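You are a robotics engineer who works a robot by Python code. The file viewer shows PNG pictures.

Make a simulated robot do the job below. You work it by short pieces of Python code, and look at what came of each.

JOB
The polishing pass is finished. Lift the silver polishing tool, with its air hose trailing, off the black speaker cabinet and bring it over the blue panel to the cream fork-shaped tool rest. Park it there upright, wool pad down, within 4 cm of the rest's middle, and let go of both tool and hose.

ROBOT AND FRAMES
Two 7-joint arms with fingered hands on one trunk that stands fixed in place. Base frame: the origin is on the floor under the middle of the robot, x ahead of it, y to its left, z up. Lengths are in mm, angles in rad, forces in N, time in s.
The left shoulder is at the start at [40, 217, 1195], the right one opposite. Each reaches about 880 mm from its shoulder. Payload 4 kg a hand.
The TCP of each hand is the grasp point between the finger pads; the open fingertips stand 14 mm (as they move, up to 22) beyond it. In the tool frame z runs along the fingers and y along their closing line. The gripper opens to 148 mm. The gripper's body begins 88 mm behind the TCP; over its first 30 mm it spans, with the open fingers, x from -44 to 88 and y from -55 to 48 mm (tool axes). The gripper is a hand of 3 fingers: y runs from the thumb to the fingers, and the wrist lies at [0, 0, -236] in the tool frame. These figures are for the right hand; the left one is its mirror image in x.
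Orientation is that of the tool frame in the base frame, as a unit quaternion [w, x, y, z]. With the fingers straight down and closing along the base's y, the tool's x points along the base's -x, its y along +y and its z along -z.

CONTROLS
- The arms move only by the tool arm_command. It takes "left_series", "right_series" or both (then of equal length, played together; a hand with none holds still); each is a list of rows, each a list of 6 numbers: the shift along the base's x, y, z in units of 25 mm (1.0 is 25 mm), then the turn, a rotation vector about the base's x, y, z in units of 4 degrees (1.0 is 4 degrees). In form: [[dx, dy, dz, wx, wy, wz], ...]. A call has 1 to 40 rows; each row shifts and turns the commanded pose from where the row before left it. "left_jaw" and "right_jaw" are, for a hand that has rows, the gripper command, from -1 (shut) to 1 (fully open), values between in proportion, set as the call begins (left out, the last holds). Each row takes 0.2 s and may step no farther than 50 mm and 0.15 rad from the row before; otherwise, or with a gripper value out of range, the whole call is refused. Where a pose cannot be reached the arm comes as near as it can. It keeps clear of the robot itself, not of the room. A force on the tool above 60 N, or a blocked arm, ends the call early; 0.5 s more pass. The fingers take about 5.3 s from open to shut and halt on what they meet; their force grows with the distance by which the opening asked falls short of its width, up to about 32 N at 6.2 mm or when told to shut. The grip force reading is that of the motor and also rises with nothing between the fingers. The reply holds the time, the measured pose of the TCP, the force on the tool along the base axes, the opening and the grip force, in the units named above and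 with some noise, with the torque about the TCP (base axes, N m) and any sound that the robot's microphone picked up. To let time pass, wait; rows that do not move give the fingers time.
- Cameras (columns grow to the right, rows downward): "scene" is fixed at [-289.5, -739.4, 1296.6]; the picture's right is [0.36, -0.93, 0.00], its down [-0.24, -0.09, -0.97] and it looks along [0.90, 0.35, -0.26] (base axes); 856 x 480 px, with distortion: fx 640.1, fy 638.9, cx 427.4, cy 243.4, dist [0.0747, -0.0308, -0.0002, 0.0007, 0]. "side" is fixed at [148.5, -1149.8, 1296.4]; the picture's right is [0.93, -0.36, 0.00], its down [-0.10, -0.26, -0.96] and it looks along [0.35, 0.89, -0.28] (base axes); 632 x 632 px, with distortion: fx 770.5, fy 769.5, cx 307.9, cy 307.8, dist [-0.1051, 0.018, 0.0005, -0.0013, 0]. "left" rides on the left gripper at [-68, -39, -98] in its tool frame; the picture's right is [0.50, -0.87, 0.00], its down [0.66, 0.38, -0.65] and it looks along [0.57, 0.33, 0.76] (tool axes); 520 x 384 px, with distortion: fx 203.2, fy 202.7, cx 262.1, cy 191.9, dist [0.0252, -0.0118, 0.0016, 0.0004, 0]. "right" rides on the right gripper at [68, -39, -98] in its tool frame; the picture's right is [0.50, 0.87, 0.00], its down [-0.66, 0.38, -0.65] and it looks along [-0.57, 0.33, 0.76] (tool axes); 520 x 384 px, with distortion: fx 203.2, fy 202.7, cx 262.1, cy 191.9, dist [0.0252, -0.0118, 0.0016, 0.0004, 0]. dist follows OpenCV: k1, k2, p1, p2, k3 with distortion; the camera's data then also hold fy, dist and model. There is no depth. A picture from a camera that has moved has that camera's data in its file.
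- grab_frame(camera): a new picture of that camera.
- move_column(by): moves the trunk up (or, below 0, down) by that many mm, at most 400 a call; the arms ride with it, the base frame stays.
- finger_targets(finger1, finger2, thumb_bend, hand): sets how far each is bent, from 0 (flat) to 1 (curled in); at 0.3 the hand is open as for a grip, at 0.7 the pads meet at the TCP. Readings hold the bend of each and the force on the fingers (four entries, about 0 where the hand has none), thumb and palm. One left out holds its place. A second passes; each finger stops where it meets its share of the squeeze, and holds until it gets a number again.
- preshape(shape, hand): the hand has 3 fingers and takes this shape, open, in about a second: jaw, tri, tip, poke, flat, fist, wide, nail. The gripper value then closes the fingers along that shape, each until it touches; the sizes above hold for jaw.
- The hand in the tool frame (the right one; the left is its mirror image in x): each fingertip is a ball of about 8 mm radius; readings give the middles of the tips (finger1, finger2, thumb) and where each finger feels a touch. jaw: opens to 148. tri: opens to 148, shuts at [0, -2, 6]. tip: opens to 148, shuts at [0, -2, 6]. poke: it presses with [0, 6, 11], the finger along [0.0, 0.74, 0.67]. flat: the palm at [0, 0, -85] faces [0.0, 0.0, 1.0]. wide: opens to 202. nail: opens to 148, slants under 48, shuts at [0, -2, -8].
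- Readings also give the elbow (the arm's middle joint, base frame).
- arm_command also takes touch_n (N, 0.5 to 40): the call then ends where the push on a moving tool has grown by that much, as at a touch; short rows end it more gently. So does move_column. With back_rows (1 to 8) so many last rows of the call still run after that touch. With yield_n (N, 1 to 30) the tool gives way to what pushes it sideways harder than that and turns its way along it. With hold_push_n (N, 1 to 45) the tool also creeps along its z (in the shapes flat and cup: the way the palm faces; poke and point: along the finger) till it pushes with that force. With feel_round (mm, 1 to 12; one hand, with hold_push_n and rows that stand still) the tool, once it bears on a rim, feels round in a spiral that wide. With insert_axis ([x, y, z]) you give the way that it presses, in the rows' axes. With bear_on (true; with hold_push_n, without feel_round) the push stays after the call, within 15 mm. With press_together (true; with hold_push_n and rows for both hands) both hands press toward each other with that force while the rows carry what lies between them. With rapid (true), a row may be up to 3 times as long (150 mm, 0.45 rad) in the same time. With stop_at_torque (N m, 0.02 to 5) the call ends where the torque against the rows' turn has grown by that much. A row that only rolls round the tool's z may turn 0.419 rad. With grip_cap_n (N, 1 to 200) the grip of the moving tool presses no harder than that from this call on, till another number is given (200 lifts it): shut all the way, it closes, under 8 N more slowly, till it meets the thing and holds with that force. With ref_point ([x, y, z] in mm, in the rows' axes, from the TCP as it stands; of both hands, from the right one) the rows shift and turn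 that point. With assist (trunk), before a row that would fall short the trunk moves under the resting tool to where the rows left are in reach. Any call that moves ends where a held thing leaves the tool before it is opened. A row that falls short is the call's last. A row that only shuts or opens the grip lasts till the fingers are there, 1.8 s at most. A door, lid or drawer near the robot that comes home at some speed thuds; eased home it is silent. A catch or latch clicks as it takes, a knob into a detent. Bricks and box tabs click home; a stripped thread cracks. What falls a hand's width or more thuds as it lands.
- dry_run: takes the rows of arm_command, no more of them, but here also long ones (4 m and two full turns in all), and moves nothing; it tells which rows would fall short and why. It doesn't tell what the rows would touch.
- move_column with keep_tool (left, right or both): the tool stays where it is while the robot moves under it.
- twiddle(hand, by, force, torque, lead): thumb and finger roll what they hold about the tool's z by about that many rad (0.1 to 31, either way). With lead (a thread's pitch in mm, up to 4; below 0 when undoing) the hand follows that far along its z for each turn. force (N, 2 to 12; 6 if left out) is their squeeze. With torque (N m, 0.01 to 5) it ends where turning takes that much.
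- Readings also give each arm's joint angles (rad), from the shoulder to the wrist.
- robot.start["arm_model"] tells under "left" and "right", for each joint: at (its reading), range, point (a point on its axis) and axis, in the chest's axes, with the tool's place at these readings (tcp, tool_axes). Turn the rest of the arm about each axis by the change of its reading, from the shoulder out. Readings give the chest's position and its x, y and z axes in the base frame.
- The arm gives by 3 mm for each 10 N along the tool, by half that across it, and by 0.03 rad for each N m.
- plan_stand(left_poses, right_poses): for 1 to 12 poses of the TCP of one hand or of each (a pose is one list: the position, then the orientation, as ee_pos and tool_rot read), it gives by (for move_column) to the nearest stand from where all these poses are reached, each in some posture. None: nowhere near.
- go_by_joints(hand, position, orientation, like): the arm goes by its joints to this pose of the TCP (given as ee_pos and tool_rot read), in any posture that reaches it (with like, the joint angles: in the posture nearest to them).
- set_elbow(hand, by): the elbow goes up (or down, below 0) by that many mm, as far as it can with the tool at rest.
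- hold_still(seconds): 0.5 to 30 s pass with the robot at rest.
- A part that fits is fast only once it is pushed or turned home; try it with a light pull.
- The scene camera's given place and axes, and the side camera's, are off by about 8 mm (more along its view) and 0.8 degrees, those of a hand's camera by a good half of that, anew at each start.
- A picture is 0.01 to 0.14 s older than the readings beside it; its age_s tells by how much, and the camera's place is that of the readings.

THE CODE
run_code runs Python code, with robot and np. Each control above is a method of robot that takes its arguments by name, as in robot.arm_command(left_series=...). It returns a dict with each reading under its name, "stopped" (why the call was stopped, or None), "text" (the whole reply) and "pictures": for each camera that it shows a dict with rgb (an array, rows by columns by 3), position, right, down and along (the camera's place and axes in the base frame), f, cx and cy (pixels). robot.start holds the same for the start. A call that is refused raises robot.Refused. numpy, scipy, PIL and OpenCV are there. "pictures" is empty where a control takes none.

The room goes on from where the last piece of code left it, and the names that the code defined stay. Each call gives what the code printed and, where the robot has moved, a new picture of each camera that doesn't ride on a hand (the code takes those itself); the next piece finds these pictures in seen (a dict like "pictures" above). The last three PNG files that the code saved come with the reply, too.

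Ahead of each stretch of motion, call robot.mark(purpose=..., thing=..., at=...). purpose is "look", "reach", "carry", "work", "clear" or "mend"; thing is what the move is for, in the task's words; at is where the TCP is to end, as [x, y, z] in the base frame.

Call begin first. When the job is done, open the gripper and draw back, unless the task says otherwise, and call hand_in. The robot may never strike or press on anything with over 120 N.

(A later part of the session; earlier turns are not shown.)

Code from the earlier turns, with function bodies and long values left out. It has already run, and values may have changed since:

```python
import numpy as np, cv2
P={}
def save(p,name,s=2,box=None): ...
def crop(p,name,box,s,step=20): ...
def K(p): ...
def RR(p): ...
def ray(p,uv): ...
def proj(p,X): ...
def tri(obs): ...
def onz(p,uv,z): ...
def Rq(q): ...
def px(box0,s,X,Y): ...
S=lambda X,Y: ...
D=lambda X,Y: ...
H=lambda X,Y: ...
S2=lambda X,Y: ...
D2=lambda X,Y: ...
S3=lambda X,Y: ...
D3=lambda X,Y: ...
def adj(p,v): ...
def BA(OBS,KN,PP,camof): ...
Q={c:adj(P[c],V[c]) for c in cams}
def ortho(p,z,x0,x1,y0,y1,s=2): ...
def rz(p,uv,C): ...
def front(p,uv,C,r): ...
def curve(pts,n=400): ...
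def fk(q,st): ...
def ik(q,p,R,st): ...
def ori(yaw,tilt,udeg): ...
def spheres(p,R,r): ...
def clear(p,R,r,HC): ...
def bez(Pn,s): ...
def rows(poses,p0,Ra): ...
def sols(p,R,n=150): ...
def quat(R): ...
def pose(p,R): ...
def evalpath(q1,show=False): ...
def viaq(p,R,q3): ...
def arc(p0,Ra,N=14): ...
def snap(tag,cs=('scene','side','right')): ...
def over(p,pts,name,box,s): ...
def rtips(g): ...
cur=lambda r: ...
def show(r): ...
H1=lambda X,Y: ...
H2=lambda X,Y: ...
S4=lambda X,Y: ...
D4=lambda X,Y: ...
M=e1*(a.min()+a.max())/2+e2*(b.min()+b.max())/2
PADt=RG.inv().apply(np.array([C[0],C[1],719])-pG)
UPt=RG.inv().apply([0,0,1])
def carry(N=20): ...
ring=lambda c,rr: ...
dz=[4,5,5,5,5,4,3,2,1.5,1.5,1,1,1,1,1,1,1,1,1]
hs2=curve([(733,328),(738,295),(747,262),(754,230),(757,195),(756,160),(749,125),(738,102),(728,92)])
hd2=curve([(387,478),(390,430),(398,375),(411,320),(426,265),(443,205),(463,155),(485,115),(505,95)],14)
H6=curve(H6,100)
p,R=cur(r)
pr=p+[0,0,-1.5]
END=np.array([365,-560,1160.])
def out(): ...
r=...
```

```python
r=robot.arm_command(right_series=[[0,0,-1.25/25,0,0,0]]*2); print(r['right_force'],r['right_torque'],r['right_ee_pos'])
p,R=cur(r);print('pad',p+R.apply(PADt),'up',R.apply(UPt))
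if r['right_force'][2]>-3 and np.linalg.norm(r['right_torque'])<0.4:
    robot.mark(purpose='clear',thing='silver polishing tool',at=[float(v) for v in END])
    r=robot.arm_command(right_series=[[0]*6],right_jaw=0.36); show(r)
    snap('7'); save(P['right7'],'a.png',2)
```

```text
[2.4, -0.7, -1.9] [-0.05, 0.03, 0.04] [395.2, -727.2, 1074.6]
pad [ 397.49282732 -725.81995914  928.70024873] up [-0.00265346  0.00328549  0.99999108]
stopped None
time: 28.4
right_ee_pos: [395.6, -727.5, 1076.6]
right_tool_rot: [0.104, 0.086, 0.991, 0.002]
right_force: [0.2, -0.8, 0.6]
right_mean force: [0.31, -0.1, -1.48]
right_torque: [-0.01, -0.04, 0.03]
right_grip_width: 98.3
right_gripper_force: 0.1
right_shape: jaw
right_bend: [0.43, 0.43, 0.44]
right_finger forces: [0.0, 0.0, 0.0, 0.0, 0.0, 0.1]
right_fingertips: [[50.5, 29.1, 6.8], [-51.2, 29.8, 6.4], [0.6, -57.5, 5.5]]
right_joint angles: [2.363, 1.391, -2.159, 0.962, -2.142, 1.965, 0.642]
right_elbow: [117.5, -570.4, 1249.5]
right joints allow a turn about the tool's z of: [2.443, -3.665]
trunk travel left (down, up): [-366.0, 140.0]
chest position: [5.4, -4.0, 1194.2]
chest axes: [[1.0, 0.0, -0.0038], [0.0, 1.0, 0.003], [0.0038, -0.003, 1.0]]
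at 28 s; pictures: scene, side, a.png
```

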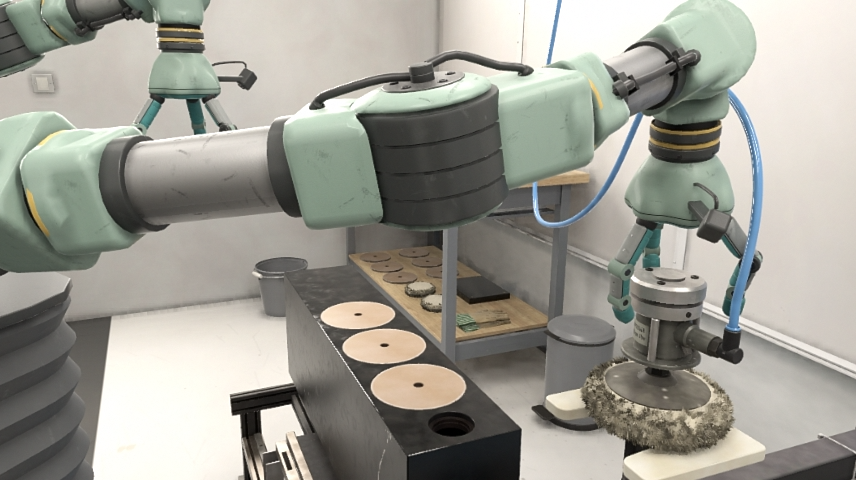

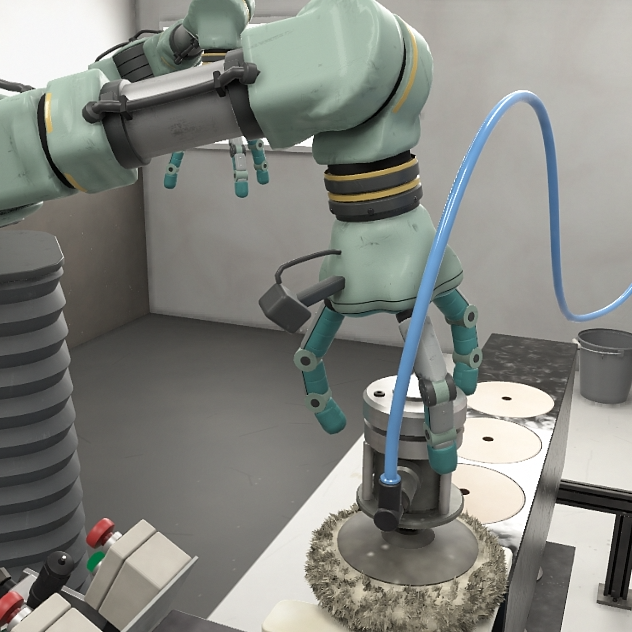

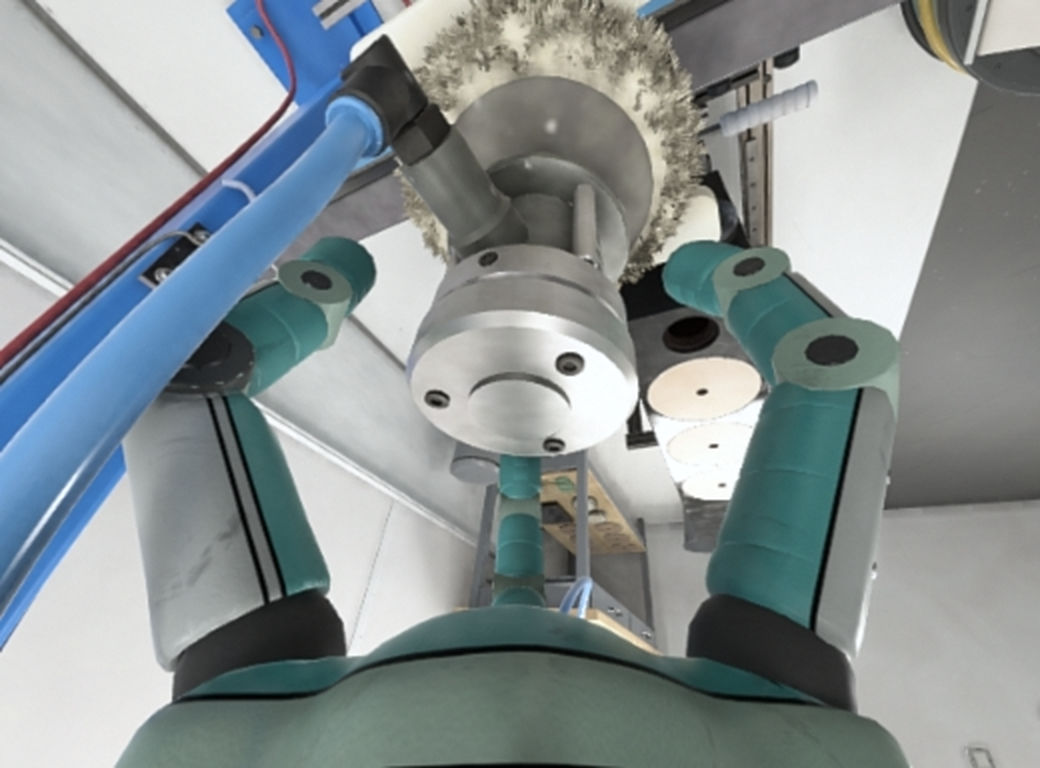

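```python
pr,R=cur(r)
r=robot.arm_command(right_series=rows(out(),pr,R),right_jaw=0.7); show(r)
snap('8'); save(P['right8'],'a.png',2)
crop(P['scene8'],'b.png',(540,240,790,480),4)
crop(P['side8'],'c.png',(260,360,540,632),4)
```

```text
stopped None
time: 31.4
right_ee_pos: [363.4, -560.6, 1154.2]
right_tool_rot: [0.103, 0.086, 0.991, 0.001]
right_force: [0.8, 0.7, -1.1]
right_torque: [-0.04, 0.01, 0.0]
right_grip_width: 125.4
right_gripper_force: 0.1
right_shape: jaw
right_bend: [0.36, 0.36, 0.37]
right_finger forces: [0.0, 0.0, 0.0, 0.0, 0.1, 0.1]
right_fingertips: [[60.2, 34.7, 6.2], [-61.1, 35.3, 6.6], [-0.7, -70.8, 5.6]]
right_joint angles: [2.665, 1.494, -2.086, 1.707, -2.459, 2.501, 0.969]
right_elbow: [76.3, -579.7, 1238.8]
right joints allow a turn about the tool's z of: [2.094, -4.014]
trunk travel left (down, up): [-366.0, 140.0]
chest position: [5.2, -3.6, 1194.2]
chest axes: [[1.0, 0.0, -0.0036], [0.0, 1.0, 0.0027], [0.0036, -0.0027, 1.0]]
at 31 s; pictures: scene, side, a.png, b.png, c.png
```

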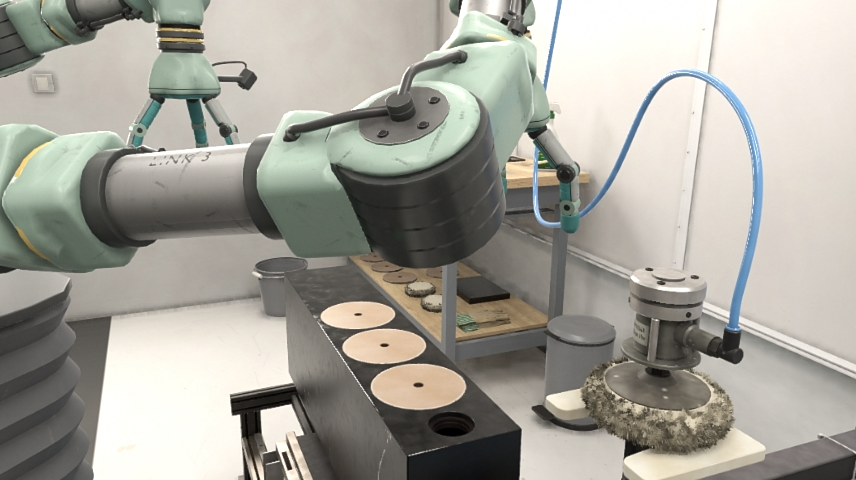

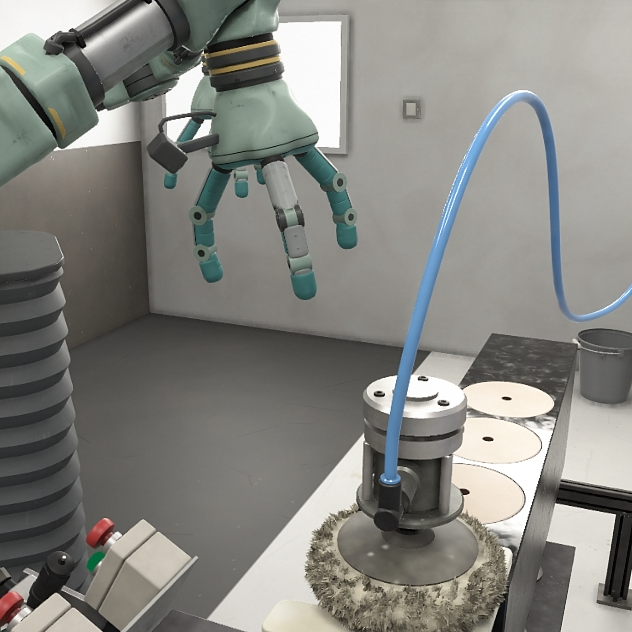

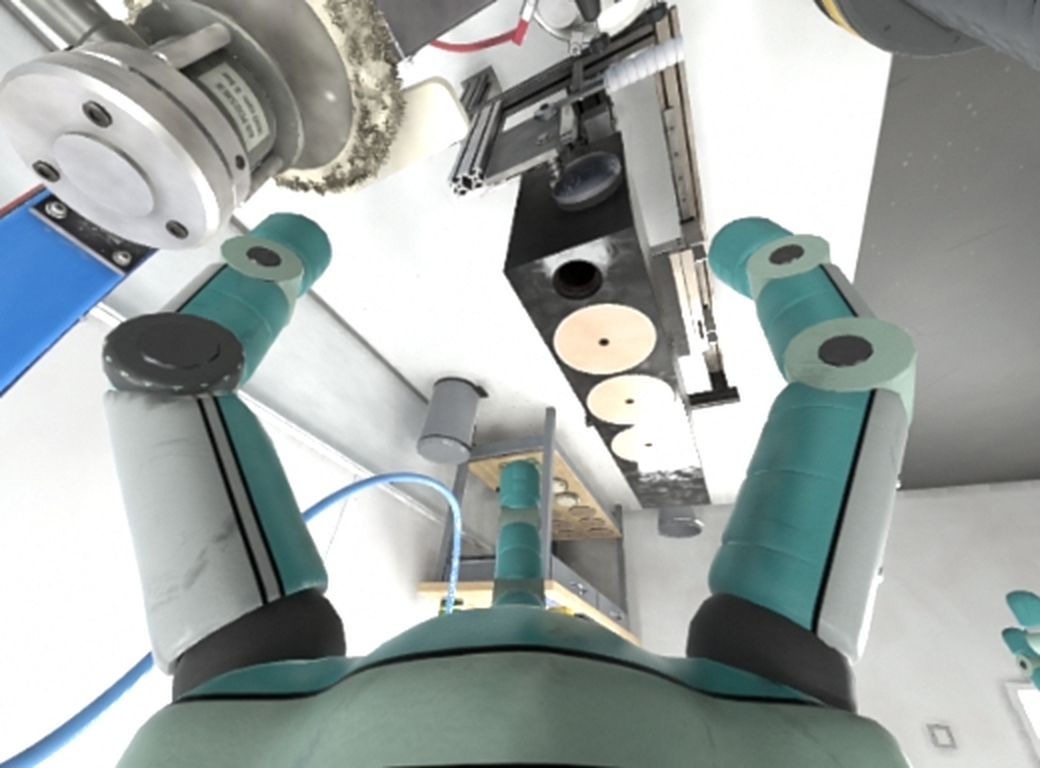

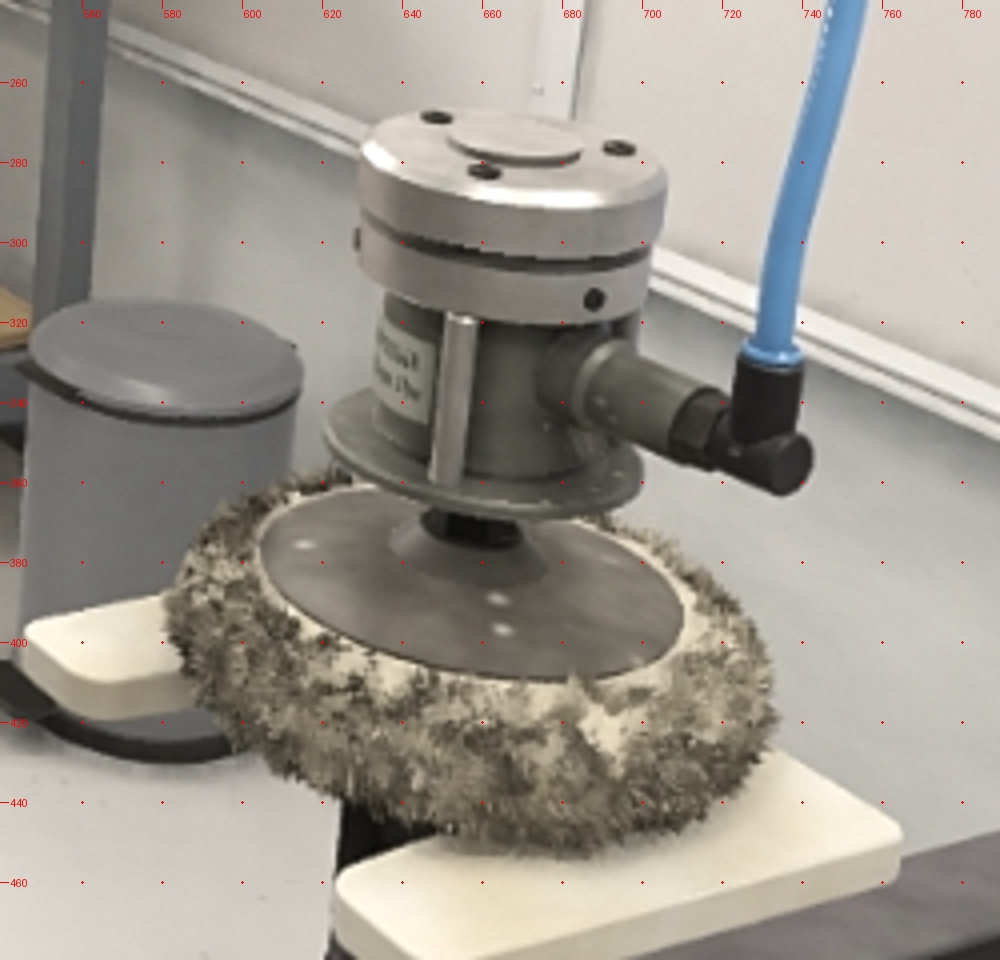

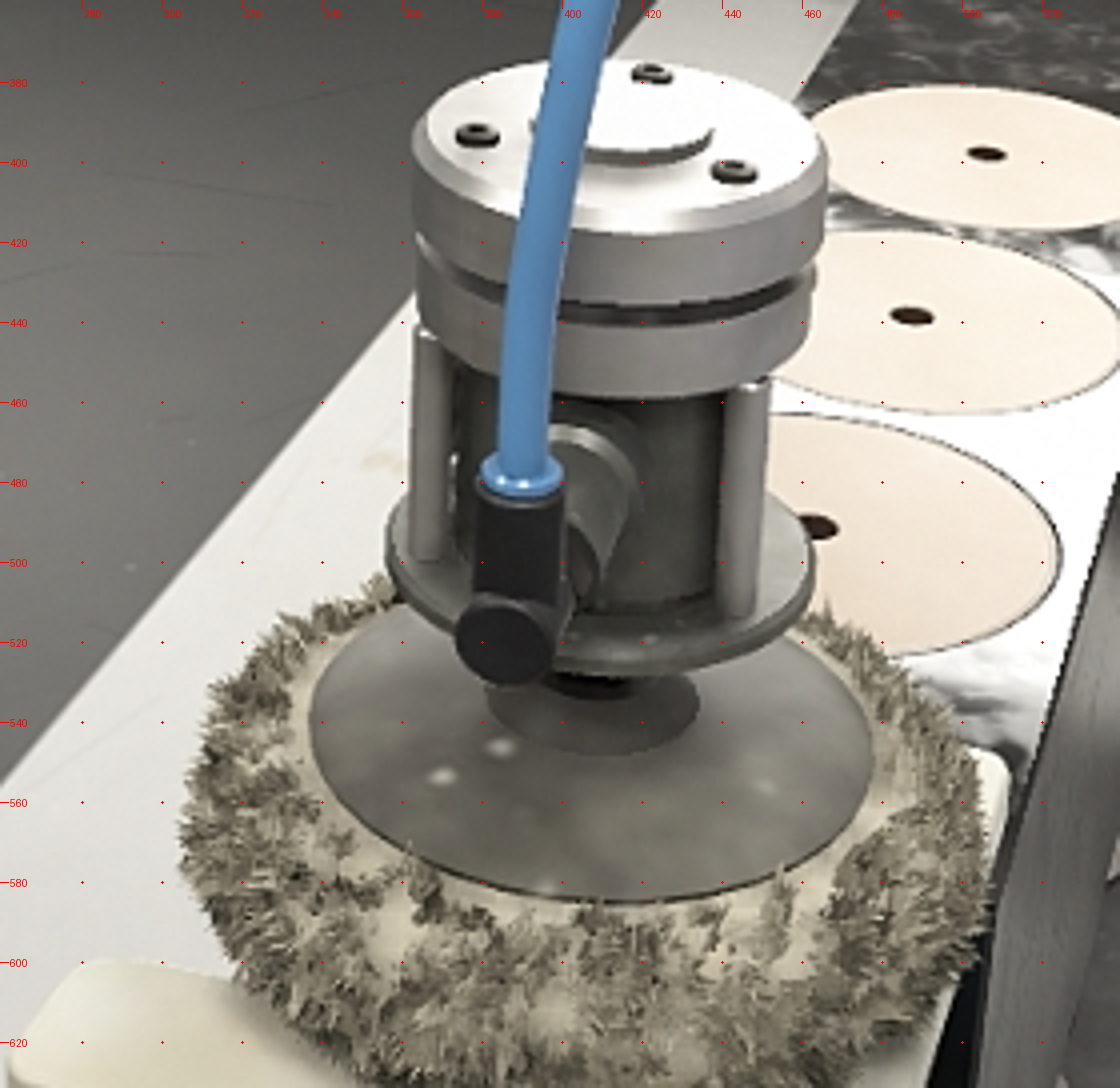

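```python
S8=lambda X,Y:px((540,240),4,X,Y); D8=lambda X,Y:px((260,360),4,X,Y)
W=np.array([tri([(Q['scene'],S8(*a)),(Q['side'],D8(*b))])[0] for a,b in [((619,148),(734,170)),((436,117),(651,72)),((484,171),(477,134))]])
n=np.cross(W[1]-W[0],W[2]-W[0]);n/=np.linalg.norm(n)
print(W.round(1),W.mean(0),'offset',np.linalg.norm(W.mean(0)[:2]-M),'tilt',np.degrees(np.arccos(abs(n[2]))))
g=lambda k:cv2.cvtColor(P[k]['rgb'],cv2.COLOR_RGB2GRAY)[475:600,330:490].astype(np.float32)
print('shift since release, px',cv2.phaseCorrelate(g('side7'),g('side8')))
```

```text
[[ 406.  -750.4 1092.1]
 [ 415.4 -706.1 1092. ]
 [ 372.9 -719.9 1091.9]] [ 398.07371509 -725.49792494 1092.02515933] offset 5.750688241520468 tilt 0.29295092678609574
shift since release, px ((0.0031666434258710296, 0.4929310936974929), 0.9896194709300995)
at 31 s; pictures: none, as the robot has not moved
```

Request:
hand_in()

```text
Handed in.
```

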